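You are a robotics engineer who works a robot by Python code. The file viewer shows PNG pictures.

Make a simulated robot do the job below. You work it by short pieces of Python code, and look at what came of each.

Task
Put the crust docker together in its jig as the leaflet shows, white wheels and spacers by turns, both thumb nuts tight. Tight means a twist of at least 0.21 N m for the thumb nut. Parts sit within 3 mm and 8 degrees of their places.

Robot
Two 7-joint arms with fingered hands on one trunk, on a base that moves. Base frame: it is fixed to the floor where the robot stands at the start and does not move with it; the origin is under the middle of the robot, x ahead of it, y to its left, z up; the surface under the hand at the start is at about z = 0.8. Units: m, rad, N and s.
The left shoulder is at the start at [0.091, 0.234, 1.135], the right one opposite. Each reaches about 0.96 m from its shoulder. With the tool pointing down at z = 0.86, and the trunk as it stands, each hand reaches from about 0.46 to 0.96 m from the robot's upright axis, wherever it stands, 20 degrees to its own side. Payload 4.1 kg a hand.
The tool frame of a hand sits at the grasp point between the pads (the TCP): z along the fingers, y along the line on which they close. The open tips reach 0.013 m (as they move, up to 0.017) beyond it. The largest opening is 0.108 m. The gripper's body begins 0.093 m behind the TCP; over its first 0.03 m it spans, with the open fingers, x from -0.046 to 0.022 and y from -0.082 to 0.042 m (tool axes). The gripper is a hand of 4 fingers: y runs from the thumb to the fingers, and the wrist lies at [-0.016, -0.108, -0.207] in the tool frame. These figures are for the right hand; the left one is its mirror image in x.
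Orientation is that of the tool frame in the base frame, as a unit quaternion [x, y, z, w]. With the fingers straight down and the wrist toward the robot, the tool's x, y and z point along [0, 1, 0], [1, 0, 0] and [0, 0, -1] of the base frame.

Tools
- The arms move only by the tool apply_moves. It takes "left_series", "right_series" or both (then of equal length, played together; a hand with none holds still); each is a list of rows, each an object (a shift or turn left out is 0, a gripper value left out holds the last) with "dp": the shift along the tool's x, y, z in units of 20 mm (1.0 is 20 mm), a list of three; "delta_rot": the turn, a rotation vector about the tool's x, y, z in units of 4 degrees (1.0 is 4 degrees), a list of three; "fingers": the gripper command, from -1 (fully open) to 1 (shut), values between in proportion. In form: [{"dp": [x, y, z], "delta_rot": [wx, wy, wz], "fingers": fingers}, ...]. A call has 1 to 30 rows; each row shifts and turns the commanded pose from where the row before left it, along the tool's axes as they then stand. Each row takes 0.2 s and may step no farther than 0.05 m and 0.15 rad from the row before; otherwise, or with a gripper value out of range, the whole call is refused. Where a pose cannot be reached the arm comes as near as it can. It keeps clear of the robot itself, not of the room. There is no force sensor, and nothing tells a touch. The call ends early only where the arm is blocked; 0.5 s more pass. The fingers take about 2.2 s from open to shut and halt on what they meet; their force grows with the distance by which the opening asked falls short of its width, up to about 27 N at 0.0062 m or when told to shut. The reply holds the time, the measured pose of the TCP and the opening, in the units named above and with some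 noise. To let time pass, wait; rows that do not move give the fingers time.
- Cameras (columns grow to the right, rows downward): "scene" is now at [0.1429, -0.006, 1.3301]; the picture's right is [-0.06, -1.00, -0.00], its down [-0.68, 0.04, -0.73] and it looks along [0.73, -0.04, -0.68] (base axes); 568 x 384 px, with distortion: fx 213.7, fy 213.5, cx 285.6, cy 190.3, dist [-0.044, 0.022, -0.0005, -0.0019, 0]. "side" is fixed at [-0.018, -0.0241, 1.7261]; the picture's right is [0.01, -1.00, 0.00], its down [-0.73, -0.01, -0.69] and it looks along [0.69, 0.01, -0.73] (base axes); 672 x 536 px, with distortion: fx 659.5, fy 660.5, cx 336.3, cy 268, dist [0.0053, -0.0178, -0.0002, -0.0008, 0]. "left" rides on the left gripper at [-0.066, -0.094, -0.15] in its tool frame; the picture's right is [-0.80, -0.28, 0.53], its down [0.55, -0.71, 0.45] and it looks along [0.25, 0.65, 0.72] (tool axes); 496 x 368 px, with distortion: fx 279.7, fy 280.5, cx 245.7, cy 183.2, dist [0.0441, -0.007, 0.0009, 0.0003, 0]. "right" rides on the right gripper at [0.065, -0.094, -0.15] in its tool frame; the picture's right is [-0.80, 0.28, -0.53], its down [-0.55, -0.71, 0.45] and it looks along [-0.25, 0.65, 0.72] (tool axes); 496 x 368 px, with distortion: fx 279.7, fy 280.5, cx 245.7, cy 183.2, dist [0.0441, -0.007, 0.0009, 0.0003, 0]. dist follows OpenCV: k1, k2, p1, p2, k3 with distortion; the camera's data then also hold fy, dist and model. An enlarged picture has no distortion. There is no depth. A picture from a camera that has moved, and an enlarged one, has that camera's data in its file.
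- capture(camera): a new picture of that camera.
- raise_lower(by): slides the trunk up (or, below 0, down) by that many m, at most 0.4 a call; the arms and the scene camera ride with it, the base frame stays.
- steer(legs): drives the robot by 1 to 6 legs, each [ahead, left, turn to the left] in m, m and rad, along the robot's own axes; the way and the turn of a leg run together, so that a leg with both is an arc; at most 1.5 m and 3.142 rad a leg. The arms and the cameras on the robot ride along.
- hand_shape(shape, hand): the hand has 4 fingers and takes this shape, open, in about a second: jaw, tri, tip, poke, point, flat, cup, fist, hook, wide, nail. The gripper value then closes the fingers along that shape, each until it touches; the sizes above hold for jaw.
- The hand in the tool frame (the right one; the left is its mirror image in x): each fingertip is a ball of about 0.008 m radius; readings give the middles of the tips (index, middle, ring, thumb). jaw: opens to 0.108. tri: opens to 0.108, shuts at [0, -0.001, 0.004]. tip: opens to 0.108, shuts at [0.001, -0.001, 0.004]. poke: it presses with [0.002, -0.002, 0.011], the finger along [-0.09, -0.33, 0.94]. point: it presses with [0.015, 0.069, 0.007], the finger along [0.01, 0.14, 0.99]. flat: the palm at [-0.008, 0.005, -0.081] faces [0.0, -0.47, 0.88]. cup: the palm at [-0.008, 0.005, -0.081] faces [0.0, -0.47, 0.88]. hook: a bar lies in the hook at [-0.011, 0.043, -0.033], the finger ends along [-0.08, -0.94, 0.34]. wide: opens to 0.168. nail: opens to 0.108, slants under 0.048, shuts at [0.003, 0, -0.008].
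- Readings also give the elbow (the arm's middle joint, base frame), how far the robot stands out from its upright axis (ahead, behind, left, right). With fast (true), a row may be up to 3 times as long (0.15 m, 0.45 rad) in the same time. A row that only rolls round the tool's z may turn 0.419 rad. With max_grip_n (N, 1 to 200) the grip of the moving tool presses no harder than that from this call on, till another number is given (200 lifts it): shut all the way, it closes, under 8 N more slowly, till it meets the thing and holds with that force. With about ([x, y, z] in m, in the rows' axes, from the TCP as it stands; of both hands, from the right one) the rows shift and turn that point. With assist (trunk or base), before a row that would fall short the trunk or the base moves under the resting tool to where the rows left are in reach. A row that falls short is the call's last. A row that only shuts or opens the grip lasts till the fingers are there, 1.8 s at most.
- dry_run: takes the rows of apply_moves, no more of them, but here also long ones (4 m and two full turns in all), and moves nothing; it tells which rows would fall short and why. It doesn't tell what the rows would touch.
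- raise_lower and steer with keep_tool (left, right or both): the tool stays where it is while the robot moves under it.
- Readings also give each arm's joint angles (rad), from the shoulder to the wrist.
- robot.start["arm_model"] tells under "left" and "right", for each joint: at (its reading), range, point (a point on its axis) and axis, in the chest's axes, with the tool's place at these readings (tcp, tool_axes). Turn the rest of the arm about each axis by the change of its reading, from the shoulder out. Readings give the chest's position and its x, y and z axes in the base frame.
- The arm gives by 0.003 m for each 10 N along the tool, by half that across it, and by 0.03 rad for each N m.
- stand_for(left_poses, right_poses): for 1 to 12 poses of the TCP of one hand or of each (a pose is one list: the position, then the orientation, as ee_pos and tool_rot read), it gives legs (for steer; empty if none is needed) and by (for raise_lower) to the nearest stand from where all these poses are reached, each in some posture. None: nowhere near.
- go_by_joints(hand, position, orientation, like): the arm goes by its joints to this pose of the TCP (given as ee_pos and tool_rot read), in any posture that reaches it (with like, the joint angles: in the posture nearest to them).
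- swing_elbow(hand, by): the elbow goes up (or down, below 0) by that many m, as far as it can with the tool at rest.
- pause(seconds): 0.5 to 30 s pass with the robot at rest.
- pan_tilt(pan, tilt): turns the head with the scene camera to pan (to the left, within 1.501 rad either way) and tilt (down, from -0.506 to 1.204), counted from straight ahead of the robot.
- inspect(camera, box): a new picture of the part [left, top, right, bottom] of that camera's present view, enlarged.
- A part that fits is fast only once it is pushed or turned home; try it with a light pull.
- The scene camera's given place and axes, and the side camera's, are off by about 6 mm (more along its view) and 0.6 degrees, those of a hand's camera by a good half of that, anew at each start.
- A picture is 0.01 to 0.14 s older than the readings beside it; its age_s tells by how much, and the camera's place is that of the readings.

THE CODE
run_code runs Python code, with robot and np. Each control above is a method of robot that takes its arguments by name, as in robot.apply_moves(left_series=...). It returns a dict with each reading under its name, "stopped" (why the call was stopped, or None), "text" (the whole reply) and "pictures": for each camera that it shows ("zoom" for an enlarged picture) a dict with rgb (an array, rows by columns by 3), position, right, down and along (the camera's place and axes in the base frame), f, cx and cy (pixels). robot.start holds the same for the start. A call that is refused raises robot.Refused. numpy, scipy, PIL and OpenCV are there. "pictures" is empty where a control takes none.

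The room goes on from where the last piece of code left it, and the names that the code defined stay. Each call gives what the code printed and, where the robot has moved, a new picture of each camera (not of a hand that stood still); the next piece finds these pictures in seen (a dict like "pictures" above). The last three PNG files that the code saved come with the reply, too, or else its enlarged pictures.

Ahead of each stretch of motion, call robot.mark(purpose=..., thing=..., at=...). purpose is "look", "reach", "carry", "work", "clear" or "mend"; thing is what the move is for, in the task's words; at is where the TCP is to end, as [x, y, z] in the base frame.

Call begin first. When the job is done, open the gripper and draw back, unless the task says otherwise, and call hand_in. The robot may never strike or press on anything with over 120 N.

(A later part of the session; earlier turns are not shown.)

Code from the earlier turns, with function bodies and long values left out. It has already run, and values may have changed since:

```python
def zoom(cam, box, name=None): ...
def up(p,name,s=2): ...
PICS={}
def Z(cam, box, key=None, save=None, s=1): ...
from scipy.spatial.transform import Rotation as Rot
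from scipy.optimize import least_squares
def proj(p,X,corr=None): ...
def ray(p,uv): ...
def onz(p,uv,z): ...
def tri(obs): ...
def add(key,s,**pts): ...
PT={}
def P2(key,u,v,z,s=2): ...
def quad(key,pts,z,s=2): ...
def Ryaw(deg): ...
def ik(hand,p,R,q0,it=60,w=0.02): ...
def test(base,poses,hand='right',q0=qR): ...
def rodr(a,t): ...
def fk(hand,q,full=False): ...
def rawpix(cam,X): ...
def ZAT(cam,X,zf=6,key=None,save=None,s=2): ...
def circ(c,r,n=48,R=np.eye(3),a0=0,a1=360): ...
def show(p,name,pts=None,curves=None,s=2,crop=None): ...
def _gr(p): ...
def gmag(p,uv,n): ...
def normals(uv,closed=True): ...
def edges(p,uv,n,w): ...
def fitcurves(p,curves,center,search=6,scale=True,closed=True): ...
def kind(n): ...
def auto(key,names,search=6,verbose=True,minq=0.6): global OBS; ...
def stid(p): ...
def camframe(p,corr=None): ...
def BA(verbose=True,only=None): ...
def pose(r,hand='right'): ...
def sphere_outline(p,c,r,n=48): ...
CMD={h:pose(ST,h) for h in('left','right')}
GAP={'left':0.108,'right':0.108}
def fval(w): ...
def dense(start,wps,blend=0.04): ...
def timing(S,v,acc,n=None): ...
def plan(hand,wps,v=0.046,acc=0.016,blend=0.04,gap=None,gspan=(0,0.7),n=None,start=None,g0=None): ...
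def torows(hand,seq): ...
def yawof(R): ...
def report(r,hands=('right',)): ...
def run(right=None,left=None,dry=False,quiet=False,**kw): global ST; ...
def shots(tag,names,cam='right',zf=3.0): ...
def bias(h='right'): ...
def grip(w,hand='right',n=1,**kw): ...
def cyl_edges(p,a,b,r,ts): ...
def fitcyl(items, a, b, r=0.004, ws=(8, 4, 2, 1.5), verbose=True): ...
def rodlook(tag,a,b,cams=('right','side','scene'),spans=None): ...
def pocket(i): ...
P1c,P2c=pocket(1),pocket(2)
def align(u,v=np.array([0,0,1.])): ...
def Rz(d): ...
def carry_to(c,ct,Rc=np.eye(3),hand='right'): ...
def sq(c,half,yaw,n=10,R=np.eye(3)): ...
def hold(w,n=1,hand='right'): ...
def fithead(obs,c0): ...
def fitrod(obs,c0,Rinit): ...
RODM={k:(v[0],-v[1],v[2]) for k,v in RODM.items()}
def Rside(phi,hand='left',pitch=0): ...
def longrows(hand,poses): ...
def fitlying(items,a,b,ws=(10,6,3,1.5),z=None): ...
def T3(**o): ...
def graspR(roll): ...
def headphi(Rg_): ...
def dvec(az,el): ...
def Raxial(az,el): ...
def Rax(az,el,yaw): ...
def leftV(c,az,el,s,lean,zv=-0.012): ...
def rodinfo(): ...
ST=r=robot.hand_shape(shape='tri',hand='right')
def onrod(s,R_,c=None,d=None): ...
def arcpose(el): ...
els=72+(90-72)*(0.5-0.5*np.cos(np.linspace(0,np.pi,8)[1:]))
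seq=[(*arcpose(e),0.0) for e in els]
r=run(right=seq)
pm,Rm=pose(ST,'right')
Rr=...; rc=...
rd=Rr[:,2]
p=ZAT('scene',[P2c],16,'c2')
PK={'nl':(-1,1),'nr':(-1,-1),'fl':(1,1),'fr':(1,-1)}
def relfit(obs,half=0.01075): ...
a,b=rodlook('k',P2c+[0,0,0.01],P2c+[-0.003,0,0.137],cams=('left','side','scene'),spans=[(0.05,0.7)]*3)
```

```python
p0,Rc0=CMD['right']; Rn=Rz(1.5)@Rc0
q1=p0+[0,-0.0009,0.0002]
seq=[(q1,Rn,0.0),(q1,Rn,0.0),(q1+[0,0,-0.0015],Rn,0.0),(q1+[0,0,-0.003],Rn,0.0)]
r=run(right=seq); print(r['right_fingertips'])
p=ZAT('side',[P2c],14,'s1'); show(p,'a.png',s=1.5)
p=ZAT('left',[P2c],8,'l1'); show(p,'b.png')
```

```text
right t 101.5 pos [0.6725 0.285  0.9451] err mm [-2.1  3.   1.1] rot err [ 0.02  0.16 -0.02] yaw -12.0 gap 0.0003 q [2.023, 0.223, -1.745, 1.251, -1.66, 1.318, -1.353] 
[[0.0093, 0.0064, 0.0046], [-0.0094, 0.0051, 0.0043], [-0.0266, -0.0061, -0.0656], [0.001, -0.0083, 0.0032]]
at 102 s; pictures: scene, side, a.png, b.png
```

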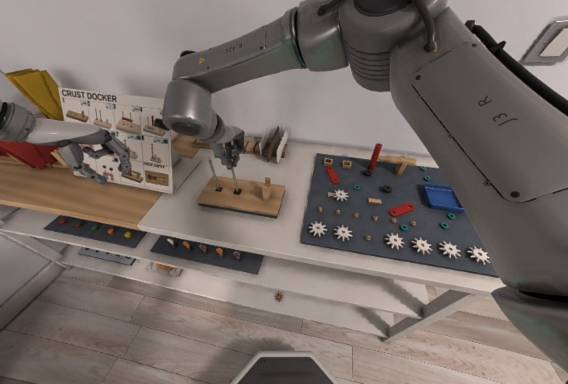

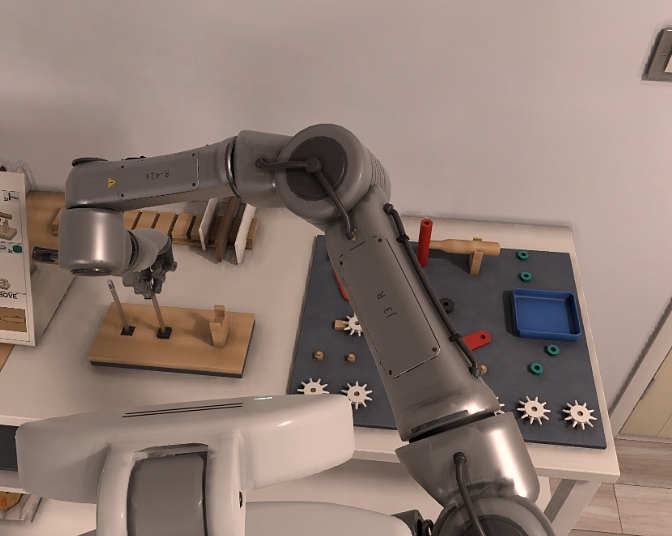

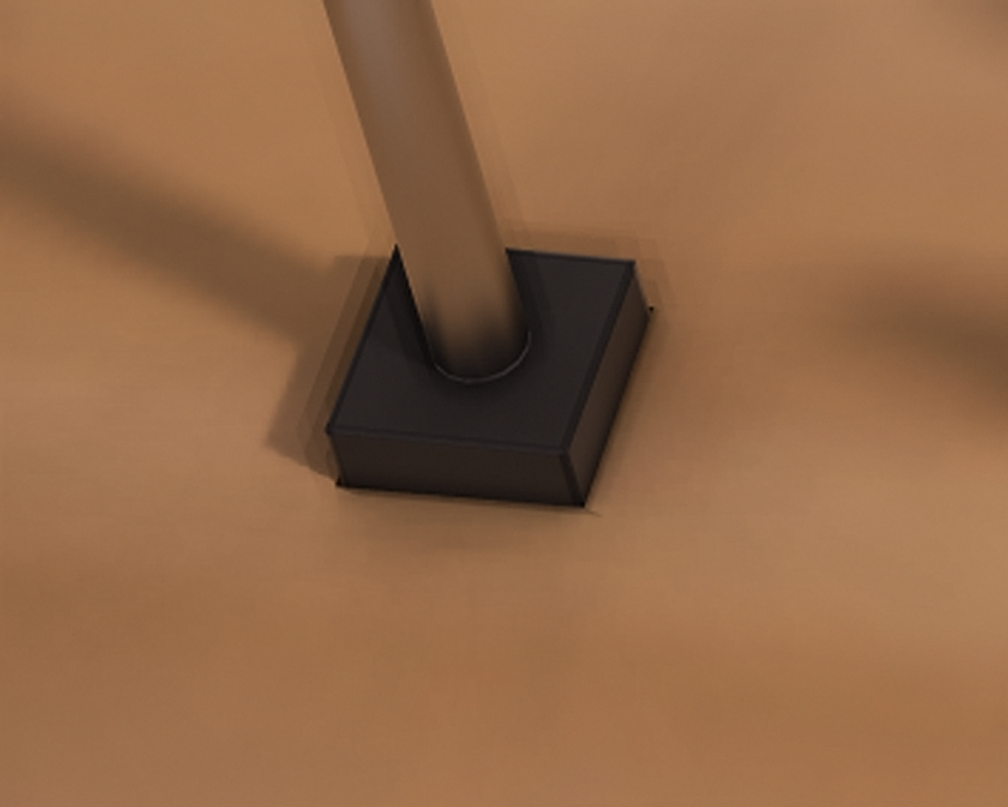

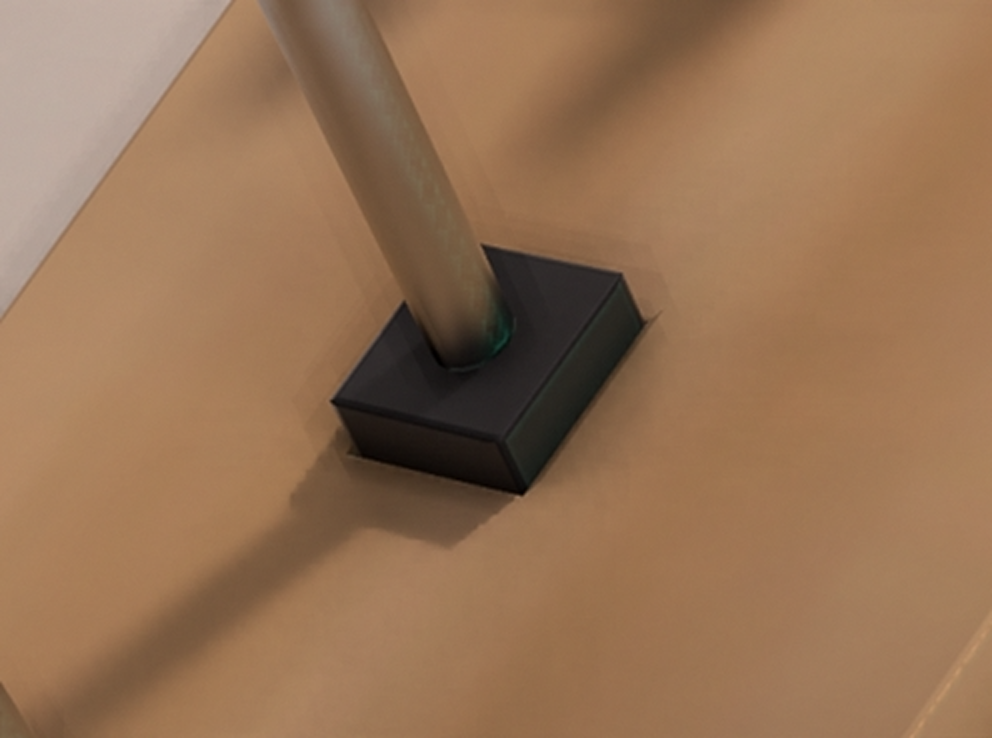

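```python
p0,Rc0=CMD['right']
seq=[(p0+[0,0,-d],Rc0,0.0) for d in(0.002,0.005,0.007,0.0075)]
r=run(right=seq); print(r['right_fingertips'])
p=ZAT('side',[P2c],14,'s1'); show(p,'a.png',s=1.5)
robot.mark(purpose='clear',thing='second rod',at=[float(a) for a in CMD['right'][0]])
r=grip(0.012,n=2)
p=ZAT('side',[P2c+[0,0,0.07]],6,'s2'); show(p,'b.png',s=1.5)
p=ZAT('left',[P2c+[0,0,0.07]],2.2,'l0'); show(p,'c.png')
```

```text
right t 102.4 pos [0.6727 0.2838 0.9387] err mm [-1.9  1.8  2.2] rot err [ 0.02  0.16 -0.02] yaw -12.0 gap 0.0003 q [2.014, 0.218, -1.752, 1.251, -1.667, 1.311, -1.346] 
[[0.0093, 0.0064, 0.0046], [-0.0094, 0.0051, 0.0043], [-0.0266, -0.0061, -0.0656], [0.001, -0.0083, 0.0032]]
right t 103.6 pos [0.6725 0.2839 0.9384] err mm [-2.1  1.9  1.9] rot err [ 0.02  0.16 -0.02] yaw -12.0 gap 0.0123 q [2.014, 0.218, -1.752, 1.251, -1.667, 1.311, -1.344] 
[[0.0107, 0.0141, 0.0038], [-0.0089, 0.0142, 0.0045], [-0.0268, -0.0083, -0.06], [-0.001, -0.0148, 0.0038]]
at 104 s; pictures: scene, right, side, a.png, b.png, c.png
```

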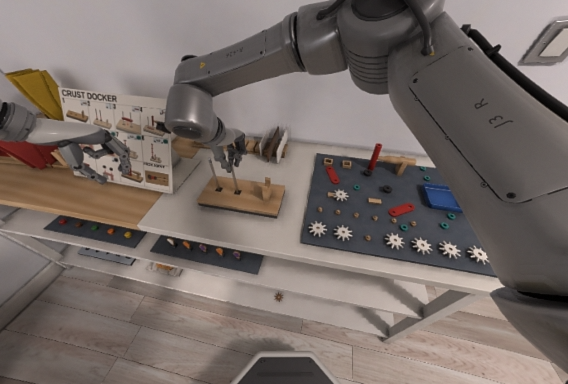

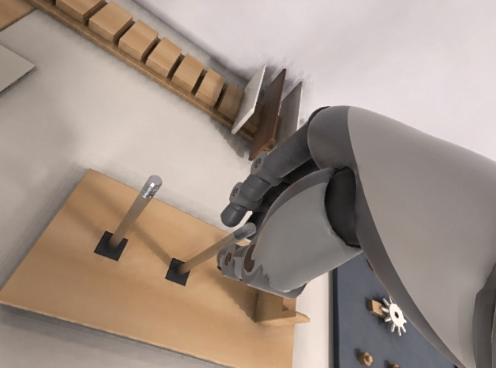

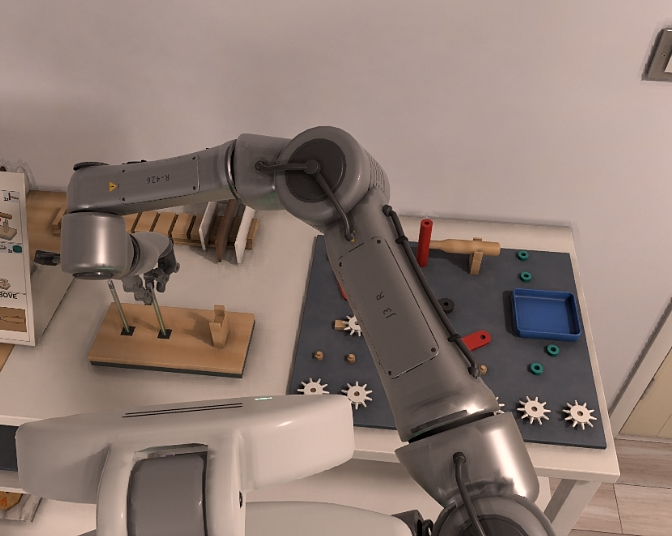

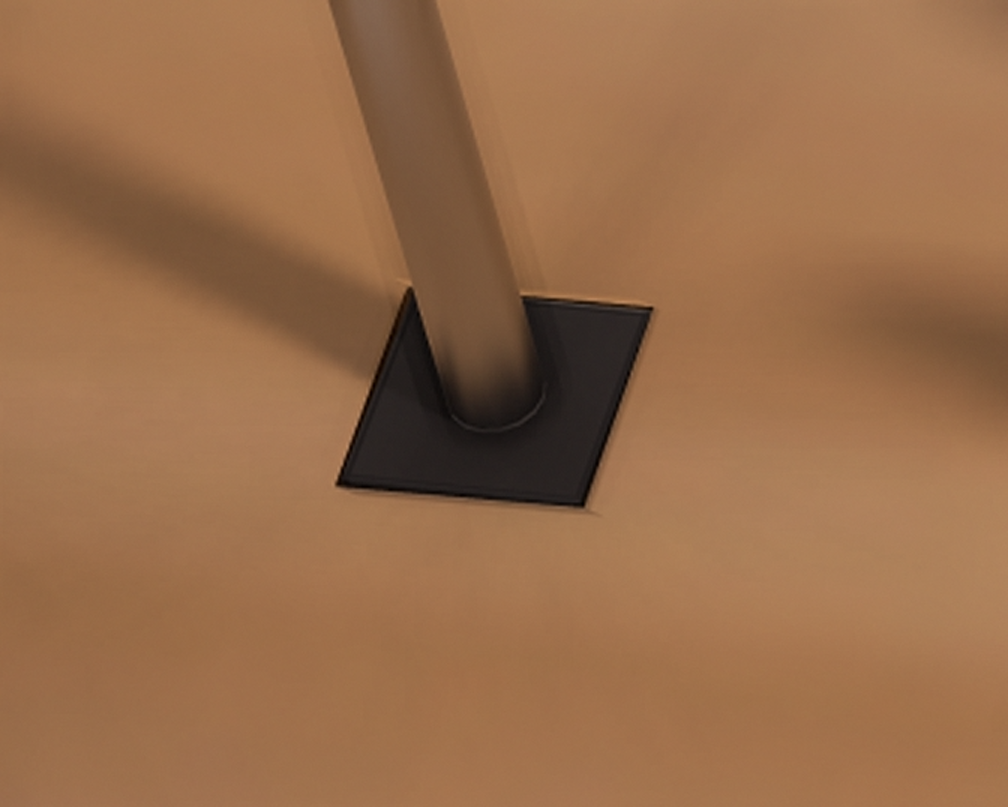

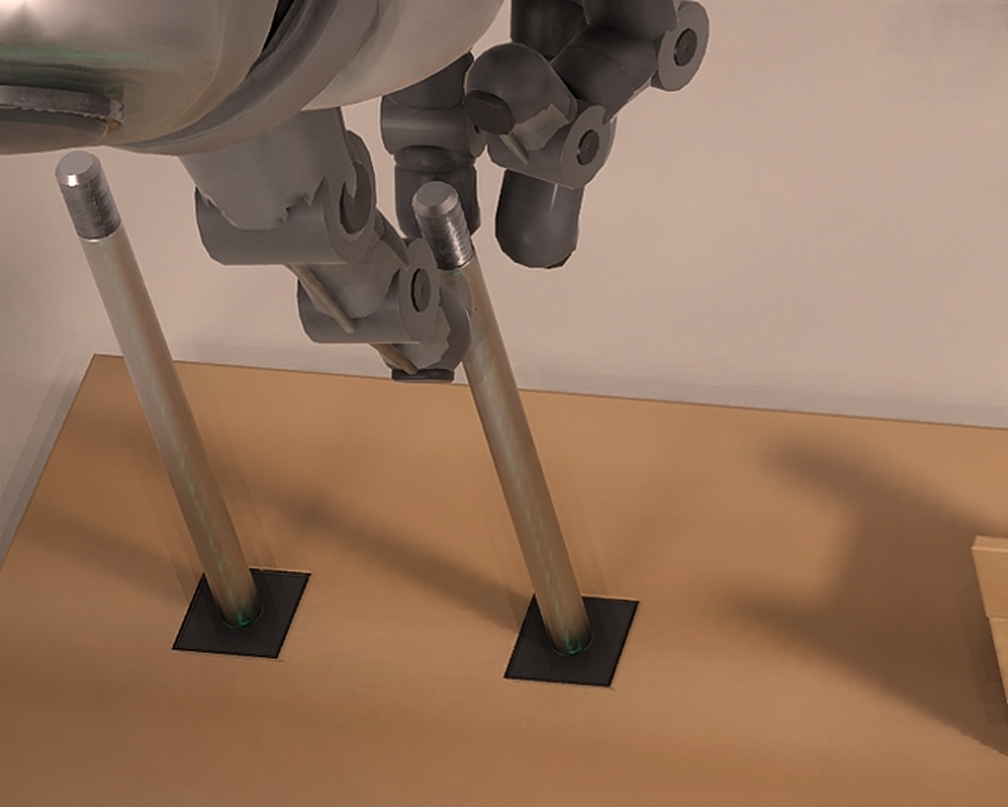

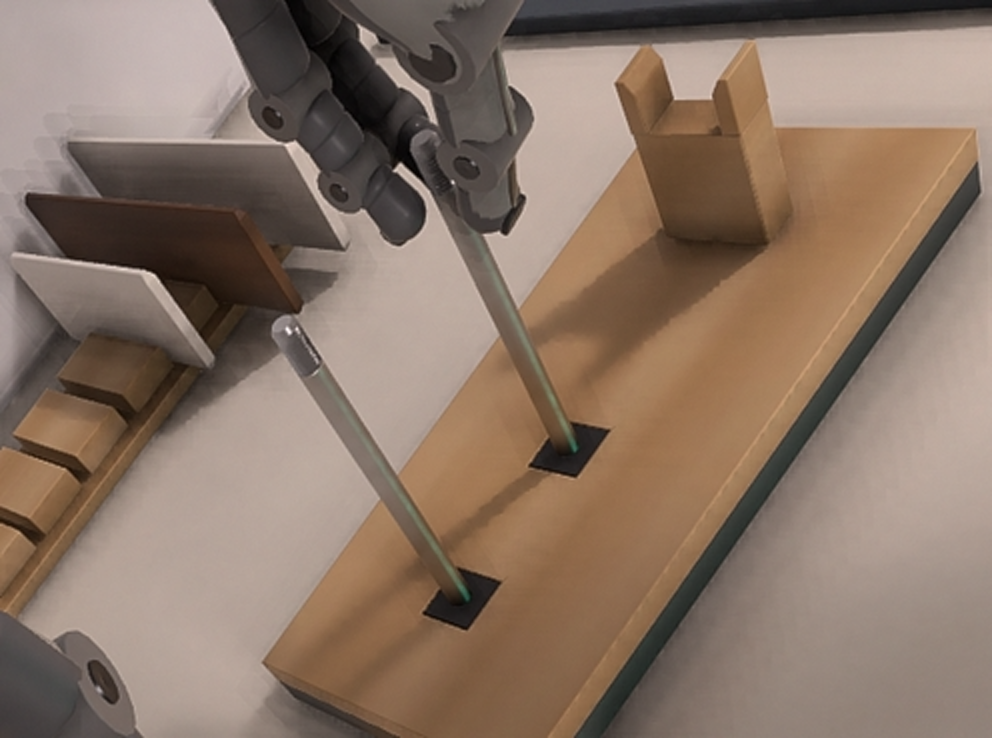

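```python
Lc=(PT['L1f']+PT['L1n'])/2; d=PT['L1f']-PT['L1n']; Lyaw=np.degrees(np.arctan2(d[1],d[0]))-90; print(Lc,Lyaw,np.linalg.norm(d))
p0,Rc0=CMD['right']
seq=plan('right',[(p0+[0,0,0.06],Rc0,0.025),(Lc*[1,1,0]+[0,0,0.99],Lyaw,0.08),(Lc*[1,1,0]+[0.002,-0.001,0.885],Lyaw)],gap=0.04,gspan=(0,0.3))
r=run(right=seq,dry=True)
p=ZAT('side',[Lc],8,'s2'); show(p,'b.png',{k:PT[k] for k in('L1f','L1n')},s=1.5)
p=ZAT('scene',[Lc],8,'c2'); show(p,'c.png',{k:PT[k] for k in('L1f','L1n')},s=2)
```

```text
[ 0.8118 -0.0276  0.8149] -73.87514626106963 0.0648928238107061
15 rows: every row is in reach
right fingertips at the last pose, as now bent (base frame): [[0.825, -0.038, 0.882], [0.806, -0.044, 0.882], [0.783, -0.027, 0.946], [0.807, -0.013, 0.884]]
at 104 s; pictures: scene, side, b.png, c.png
```

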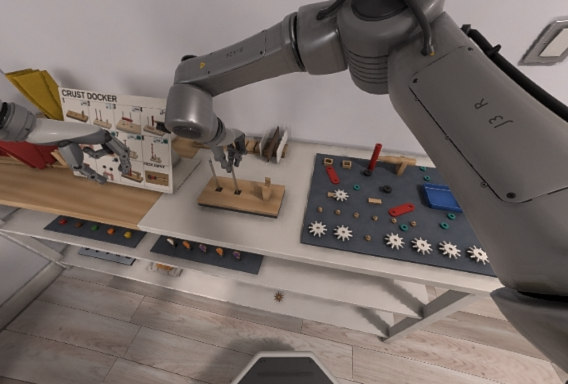

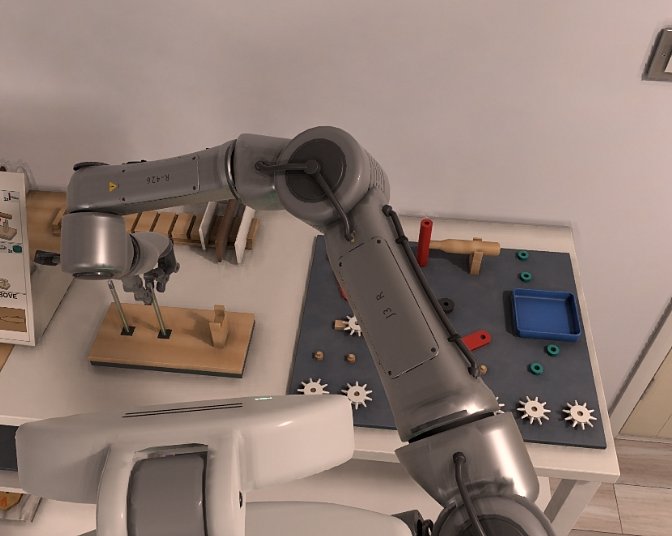

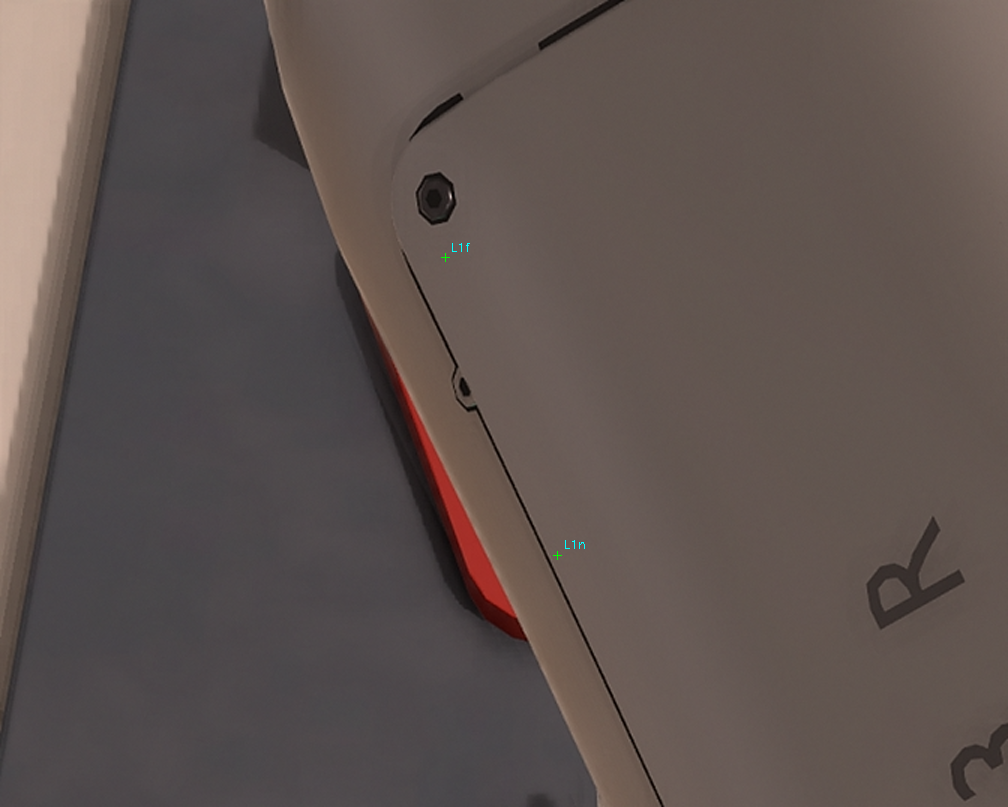

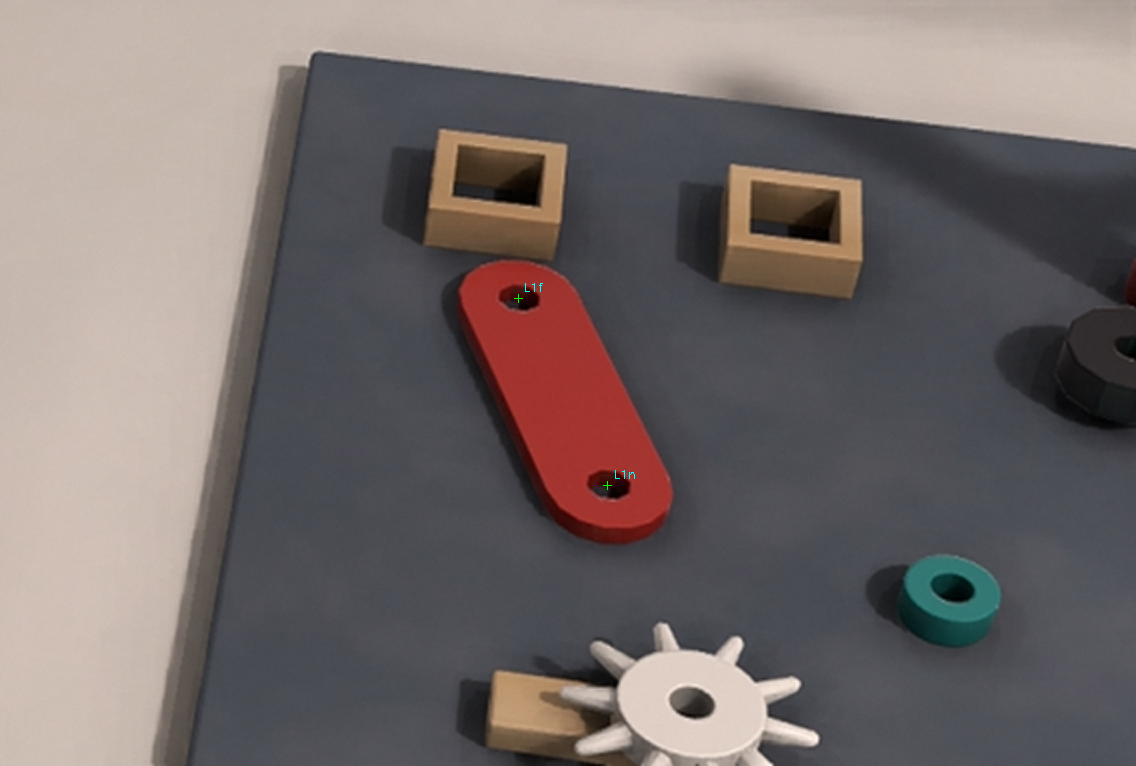

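```python
robot.mark(purpose='reach',thing='first link',at=[float(Lc[0]),float(Lc[1]),0.809])
seq=plan('right',[(p0+[0,0,0.06],Rc0,0.025),(Lc*[1,1,0]+[0,0,0.99],Lyaw,0.08),(Lc*[1,1,0]+[0.002,-0.001,0.875],Lyaw)],gap=0.07,gspan=(0,0.4))
seq=[(p0+[0,0,0.001],Rc0,0.022)]+[(a,b,max(c,0.03)) for a,b,c in seq]
r=run(right=seq)
r=robot.hand_shape(shape='nail',hand='right'); ST=r; GAP['right']=0.108; print(r['right_fingertips']); report(r)
p=ZAT('right',[Lc],2.5,'r1'); show(p,'a.png',{k:PT[k] for k in('L1f','L1n')})
a,b=rodlook('k',P2c+[0,0,0.0],P2c+[0,0,0.127],cams=('left','side','scene'),spans=[(0.05,0.85)]*3); print(a,b); rodB=(a,b)
a,b=rodlook('k',P1c+[0,0,0.0],P1c+[0,0,0.127],cams=('left','side','scene'),spans=[(0.05,0.85)]*3); print(a,b); rodA=(a,b)
show(PICS['r1'],'a.png',{k:PT[k] for k in('L1f','L1n')})
```

```text
right t 107.9 pos [ 0.8102 -0.0267  0.8758] err mm [-3.6  1.9  0.8] rot err [0.  0.  0.2] yaw -73.7 gap 0.0704 q [1.778, 0.557, -1.958, 1.077, -1.546, 1.539, -0.934] 
[[0.0008, 0.0604, 0.0026], [-0.0101, -0.0047, -0.0493], [-0.0268, -0.0083, -0.06], [-0.0068, -0.0616, 0.0019]]
right t 108.8 pos [ 0.8108 -0.0272  0.877 ] err mm [-3.   1.4  2. ] rot err [0.  0.  0.2] yaw -73.7 gap 0.1016 q [1.778, 0.555, -1.958, 1.075, -1.546, 1.539, -0.935] 
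axis [0.6763 0.2839 0.826 ] [0.6763 0.2838 0.953 ] tilt deg [ 0.01 -0.06] med res 0.19
[0.6763 0.2839 0.826 ] [0.6763 0.2838 0.953 ]
axis [0.6819 0.3487 0.826 ] [0.6819 0.3487 0.953 ] tilt deg [ 0.03 -0.02] med res 0.23
[0.6819 0.3487 0.826 ] [0.6819 0.3487 0.953 ]
at 117 s; pictures: scene, right, side, b.png, c.png, a.png
```

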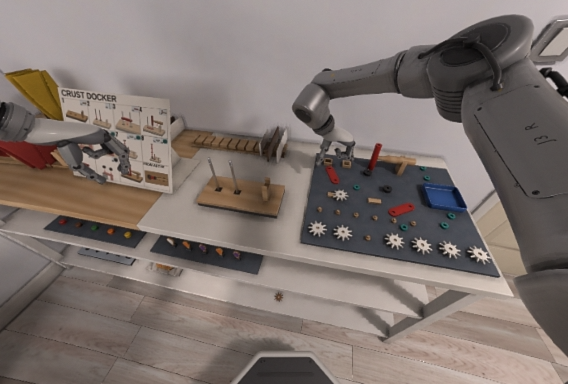

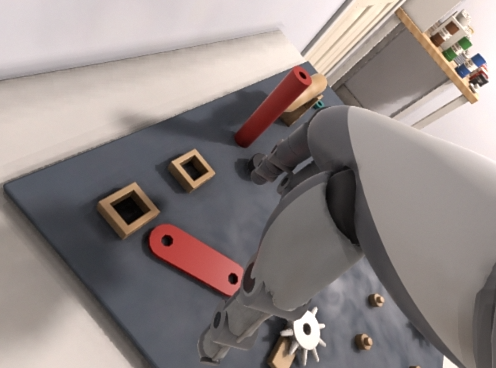

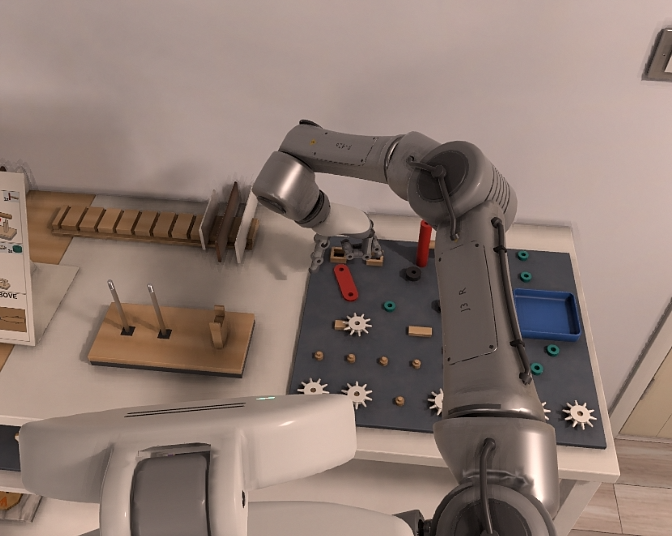

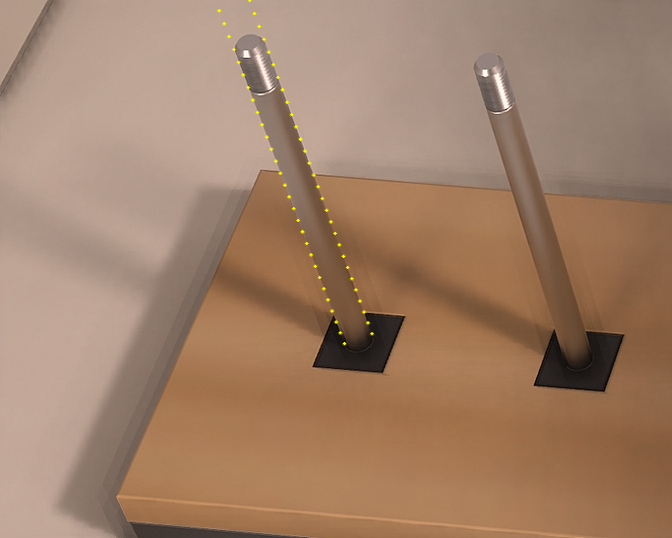

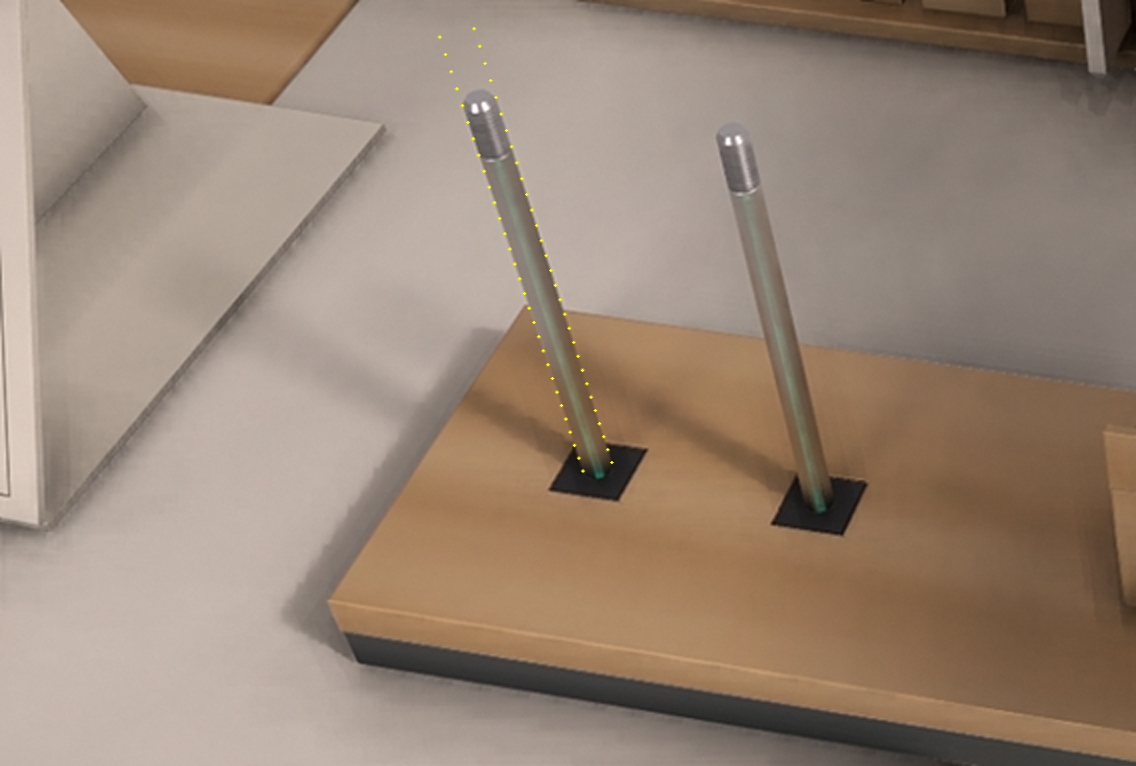

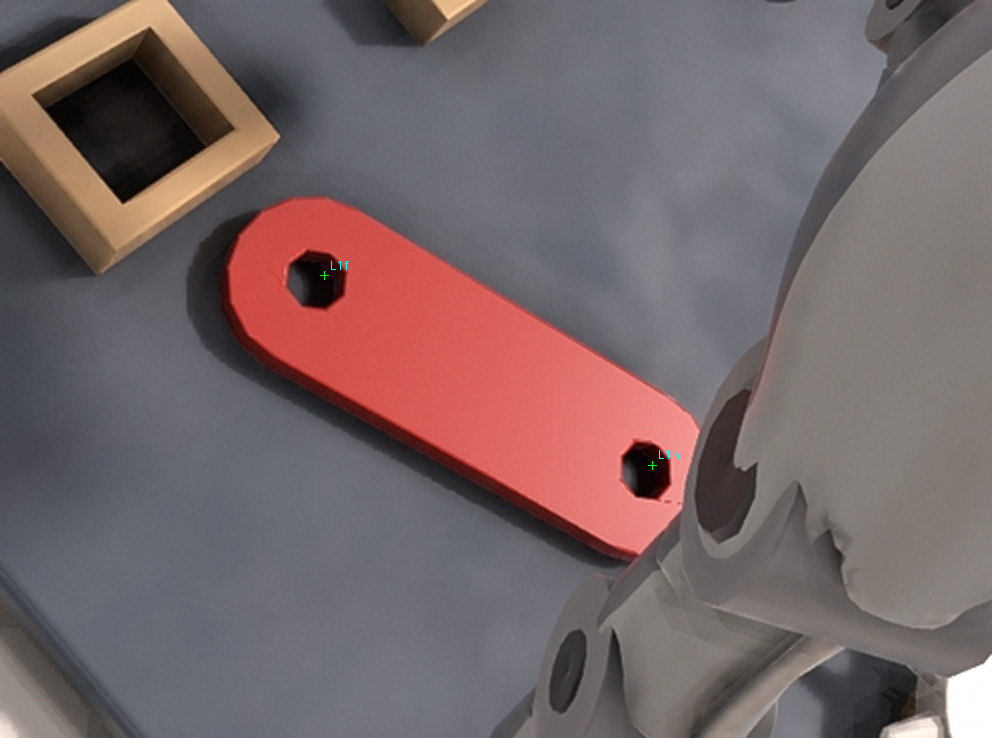

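```python
A=P2('r1',317,279,0.8148); B=P2('r1',646,469,0.8148); print(A,B,np.linalg.norm(A-B))
e1=P2('r1',550,324,0.8148); e2=P2('r1',455,453,0.8148); u=Ryaw(Lyaw)[:,1]; print((e1-A)@u,(e2-A)@u)
Lc2=(A+B)/2; Lg=(Lc+Lc2)/2; print(Lc2,Lg)
bb=np.array([-0.003,0.0015,0.0015])
tg=Lg*[1,1,0]+[0,0,0.822]-bb
seq=plan('right',[(tg,Lyaw)],gap=0.038,gspan=(0,1),n=7)
r=run(right=seq); print(r['right_fingertips'])
p=ZAT('right',[Lc],2.0,'r1'); show(p,'a.png',{k:PT[k] for k in('L1f','L1n')})
p=ZAT('side',[Lc+[0,0,0.01]],8,'s2'); show(p,'b.png',{k:PT[k] for k in('L1f','L1n')},s=1.5)
p=ZAT('scene',[Lc+[0,0,0.01]],10,'c2'); show(p,'c.png',{k:PT[k] for k in('L1f','L1n')},s=2)
```

```text
[ 0.8433 -0.0175  0.8148] [ 0.781  -0.0353  0.8148] 0.06480407877779983
0.013855960136503996 -0.013570197764178537
[ 0.8121 -0.0264  0.8148] [ 0.812  -0.027   0.8149]
right t 121.1 pos [ 0.812  -0.0279  0.8223] err mm [-3.   0.6  1.8] rot err [0.  0.  0.2] yaw -73.7 gap 0.0458 q [1.698, 0.51, -1.972, 1.03, -1.578, 1.485, -0.908] 
[[0.0016, 0.0274, -0.0085], [-0.0098, -0.0041, -0.0508], [-0.0274, -0.0083, -0.0596], [-0.0016, -0.0332, -0.009]]
at 121 s; pictures: scene, right, side, a.png, b.png, c.png
```

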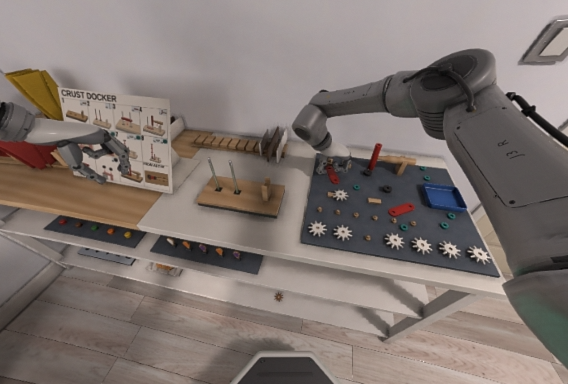

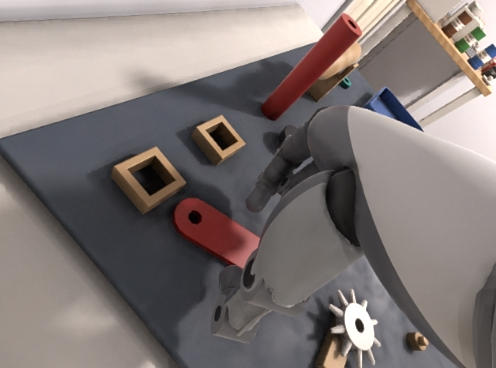

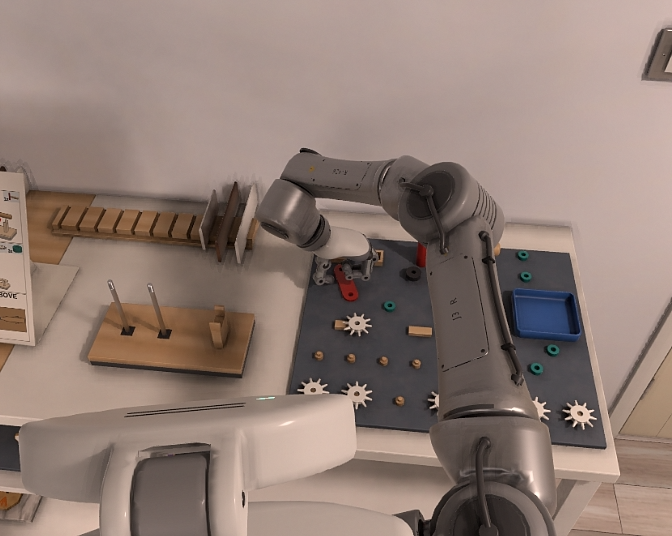

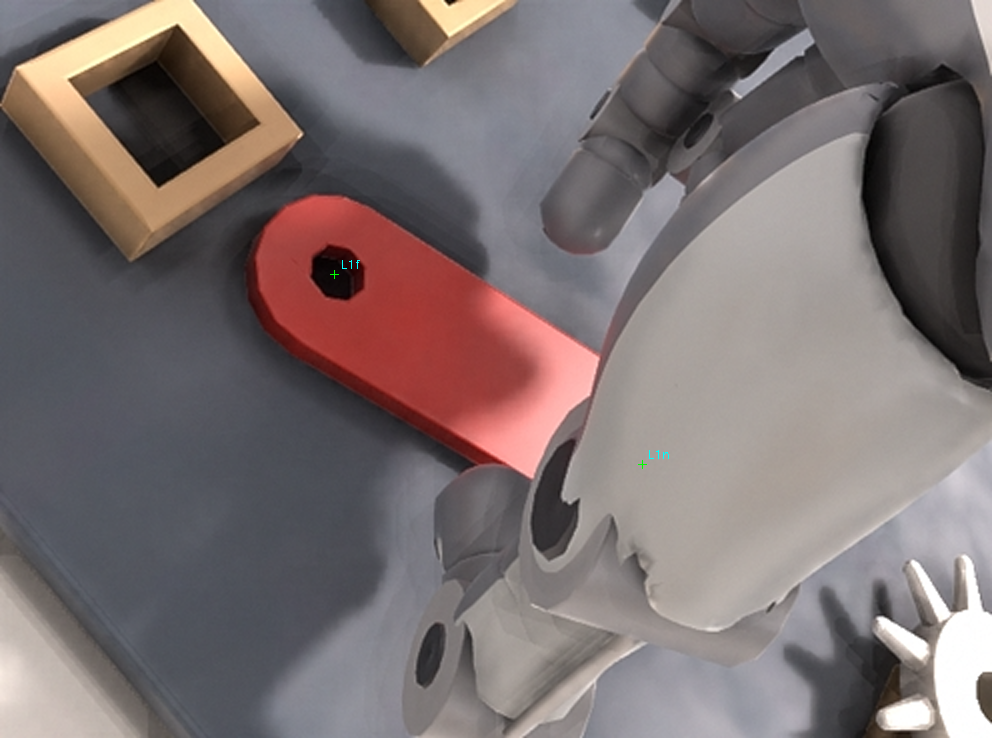

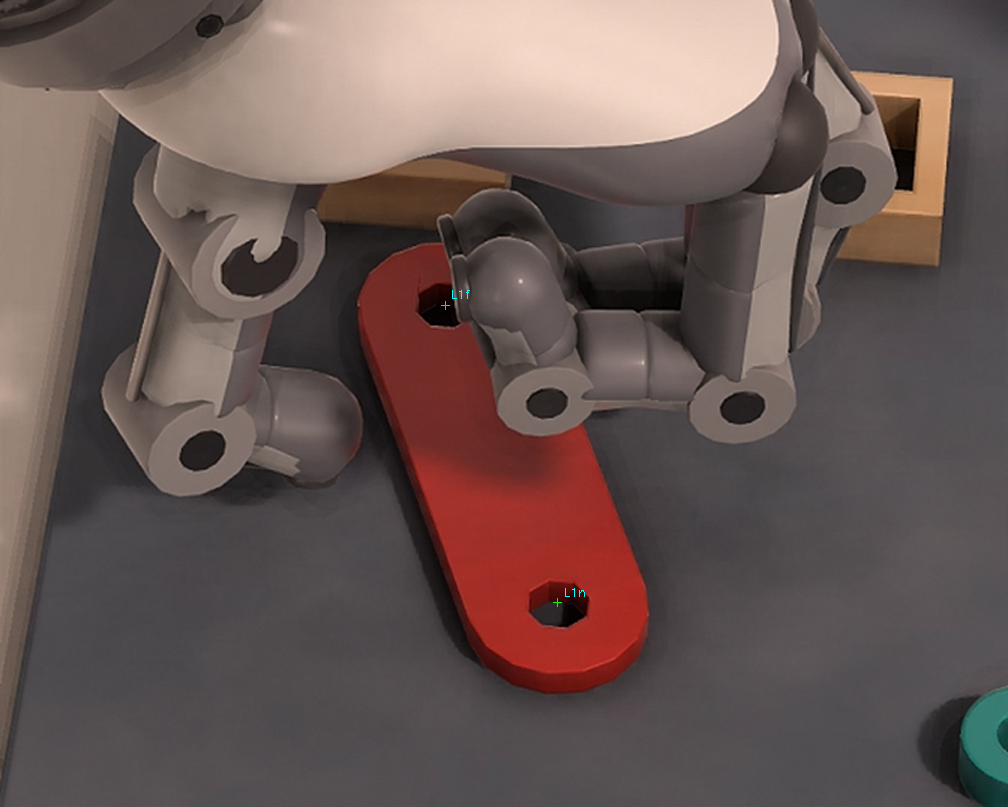

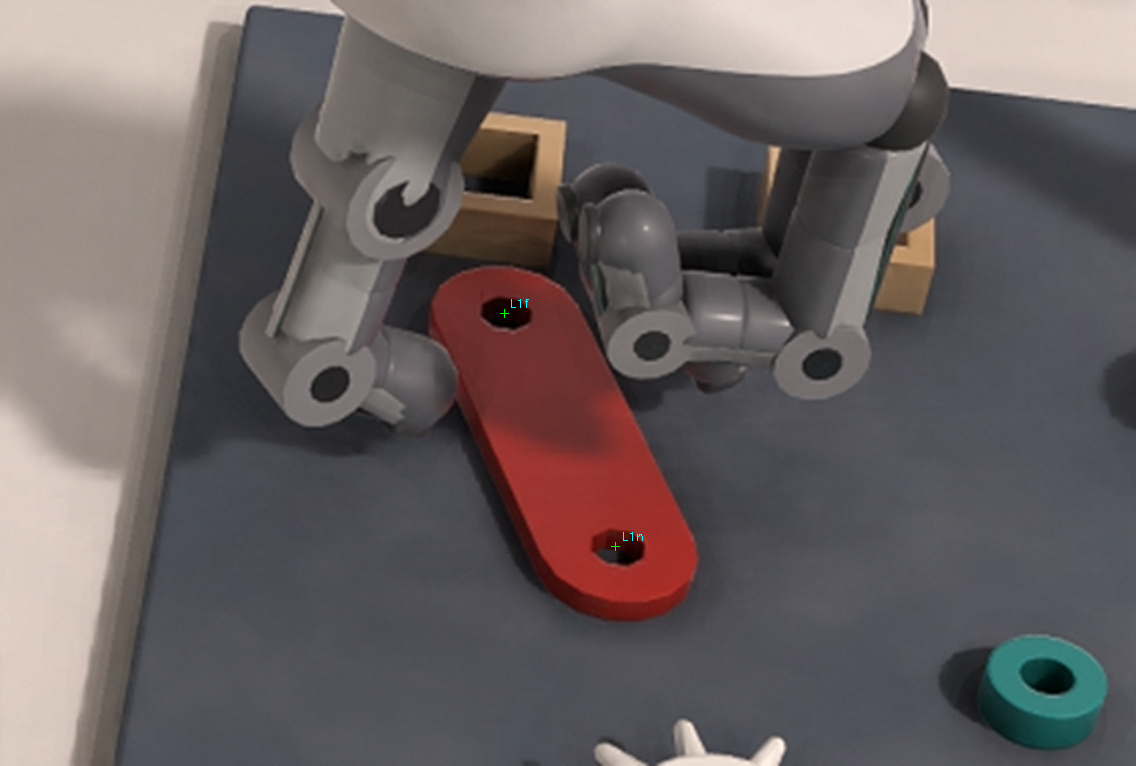

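```python
Rl=Ryaw(Lyaw); bb=np.array([-0.003,0.001,0.0016])
tg=Lc*[1,1,0]-Rl@np.array([0.001,-0.002,0])+[0,0,0.8083]-bb
seq=plan('right',[(tg,Lyaw)],v=0.006,acc=0.004)
r=run(right=seq); print(r['right_fingertips'])
r=grip(0.0,n=4,max_grip_n=8)
p=ZAT('right',[Lc],3.0,'r1'); show(p,'a.png',{k:PT[k] for k in('L1f','L1n')})
p=ZAT('side',[Lc+[0,0,0.0]],10,'s2'); show(p,'b.png',{k:PT[k] for k in('L1f','L1n')},s=1.5)
p=ZAT('scene',[Lc+[0,0,0.0]],12,'c2'); show(p,'c.png',{k:PT[k] for k in('L1f','L1n')},s=2)
```

```text
right t 122.4 pos [ 0.8114 -0.03    0.8105] err mm [-3.   0.8  3.8] rot err [-0.1  -0.13  0.09] yaw -73.8 gap 0.0376 q [1.681, 0.503, -1.977, 1.023, -1.588, 1.473, -0.901] 
[[0.0007, 0.0264, -0.0072], [-0.0098, -0.0041, -0.0508], [-0.0272, -0.008, -0.0591], [-0.0008, -0.027, -0.0089]]
right t 123.7 pos [ 0.8119 -0.0301  0.81  ] err mm [-2.5  0.7  3.3] rot err [-0.1  -0.13  0.09] yaw -73.8 gap 0.0238 q [1.681, 0.501, -1.977, 1.023, -1.588, 1.471, -0.901] 
[[0.0018, 0.0195, -0.0069], [-0.0101, -0.0045, -0.0547], [-0.0269, -0.0078, -0.0619], [0.0009, -0.0183, -0.0092]]
at 124 s; pictures: scene, right, side, a.png, b.png, c.png
```

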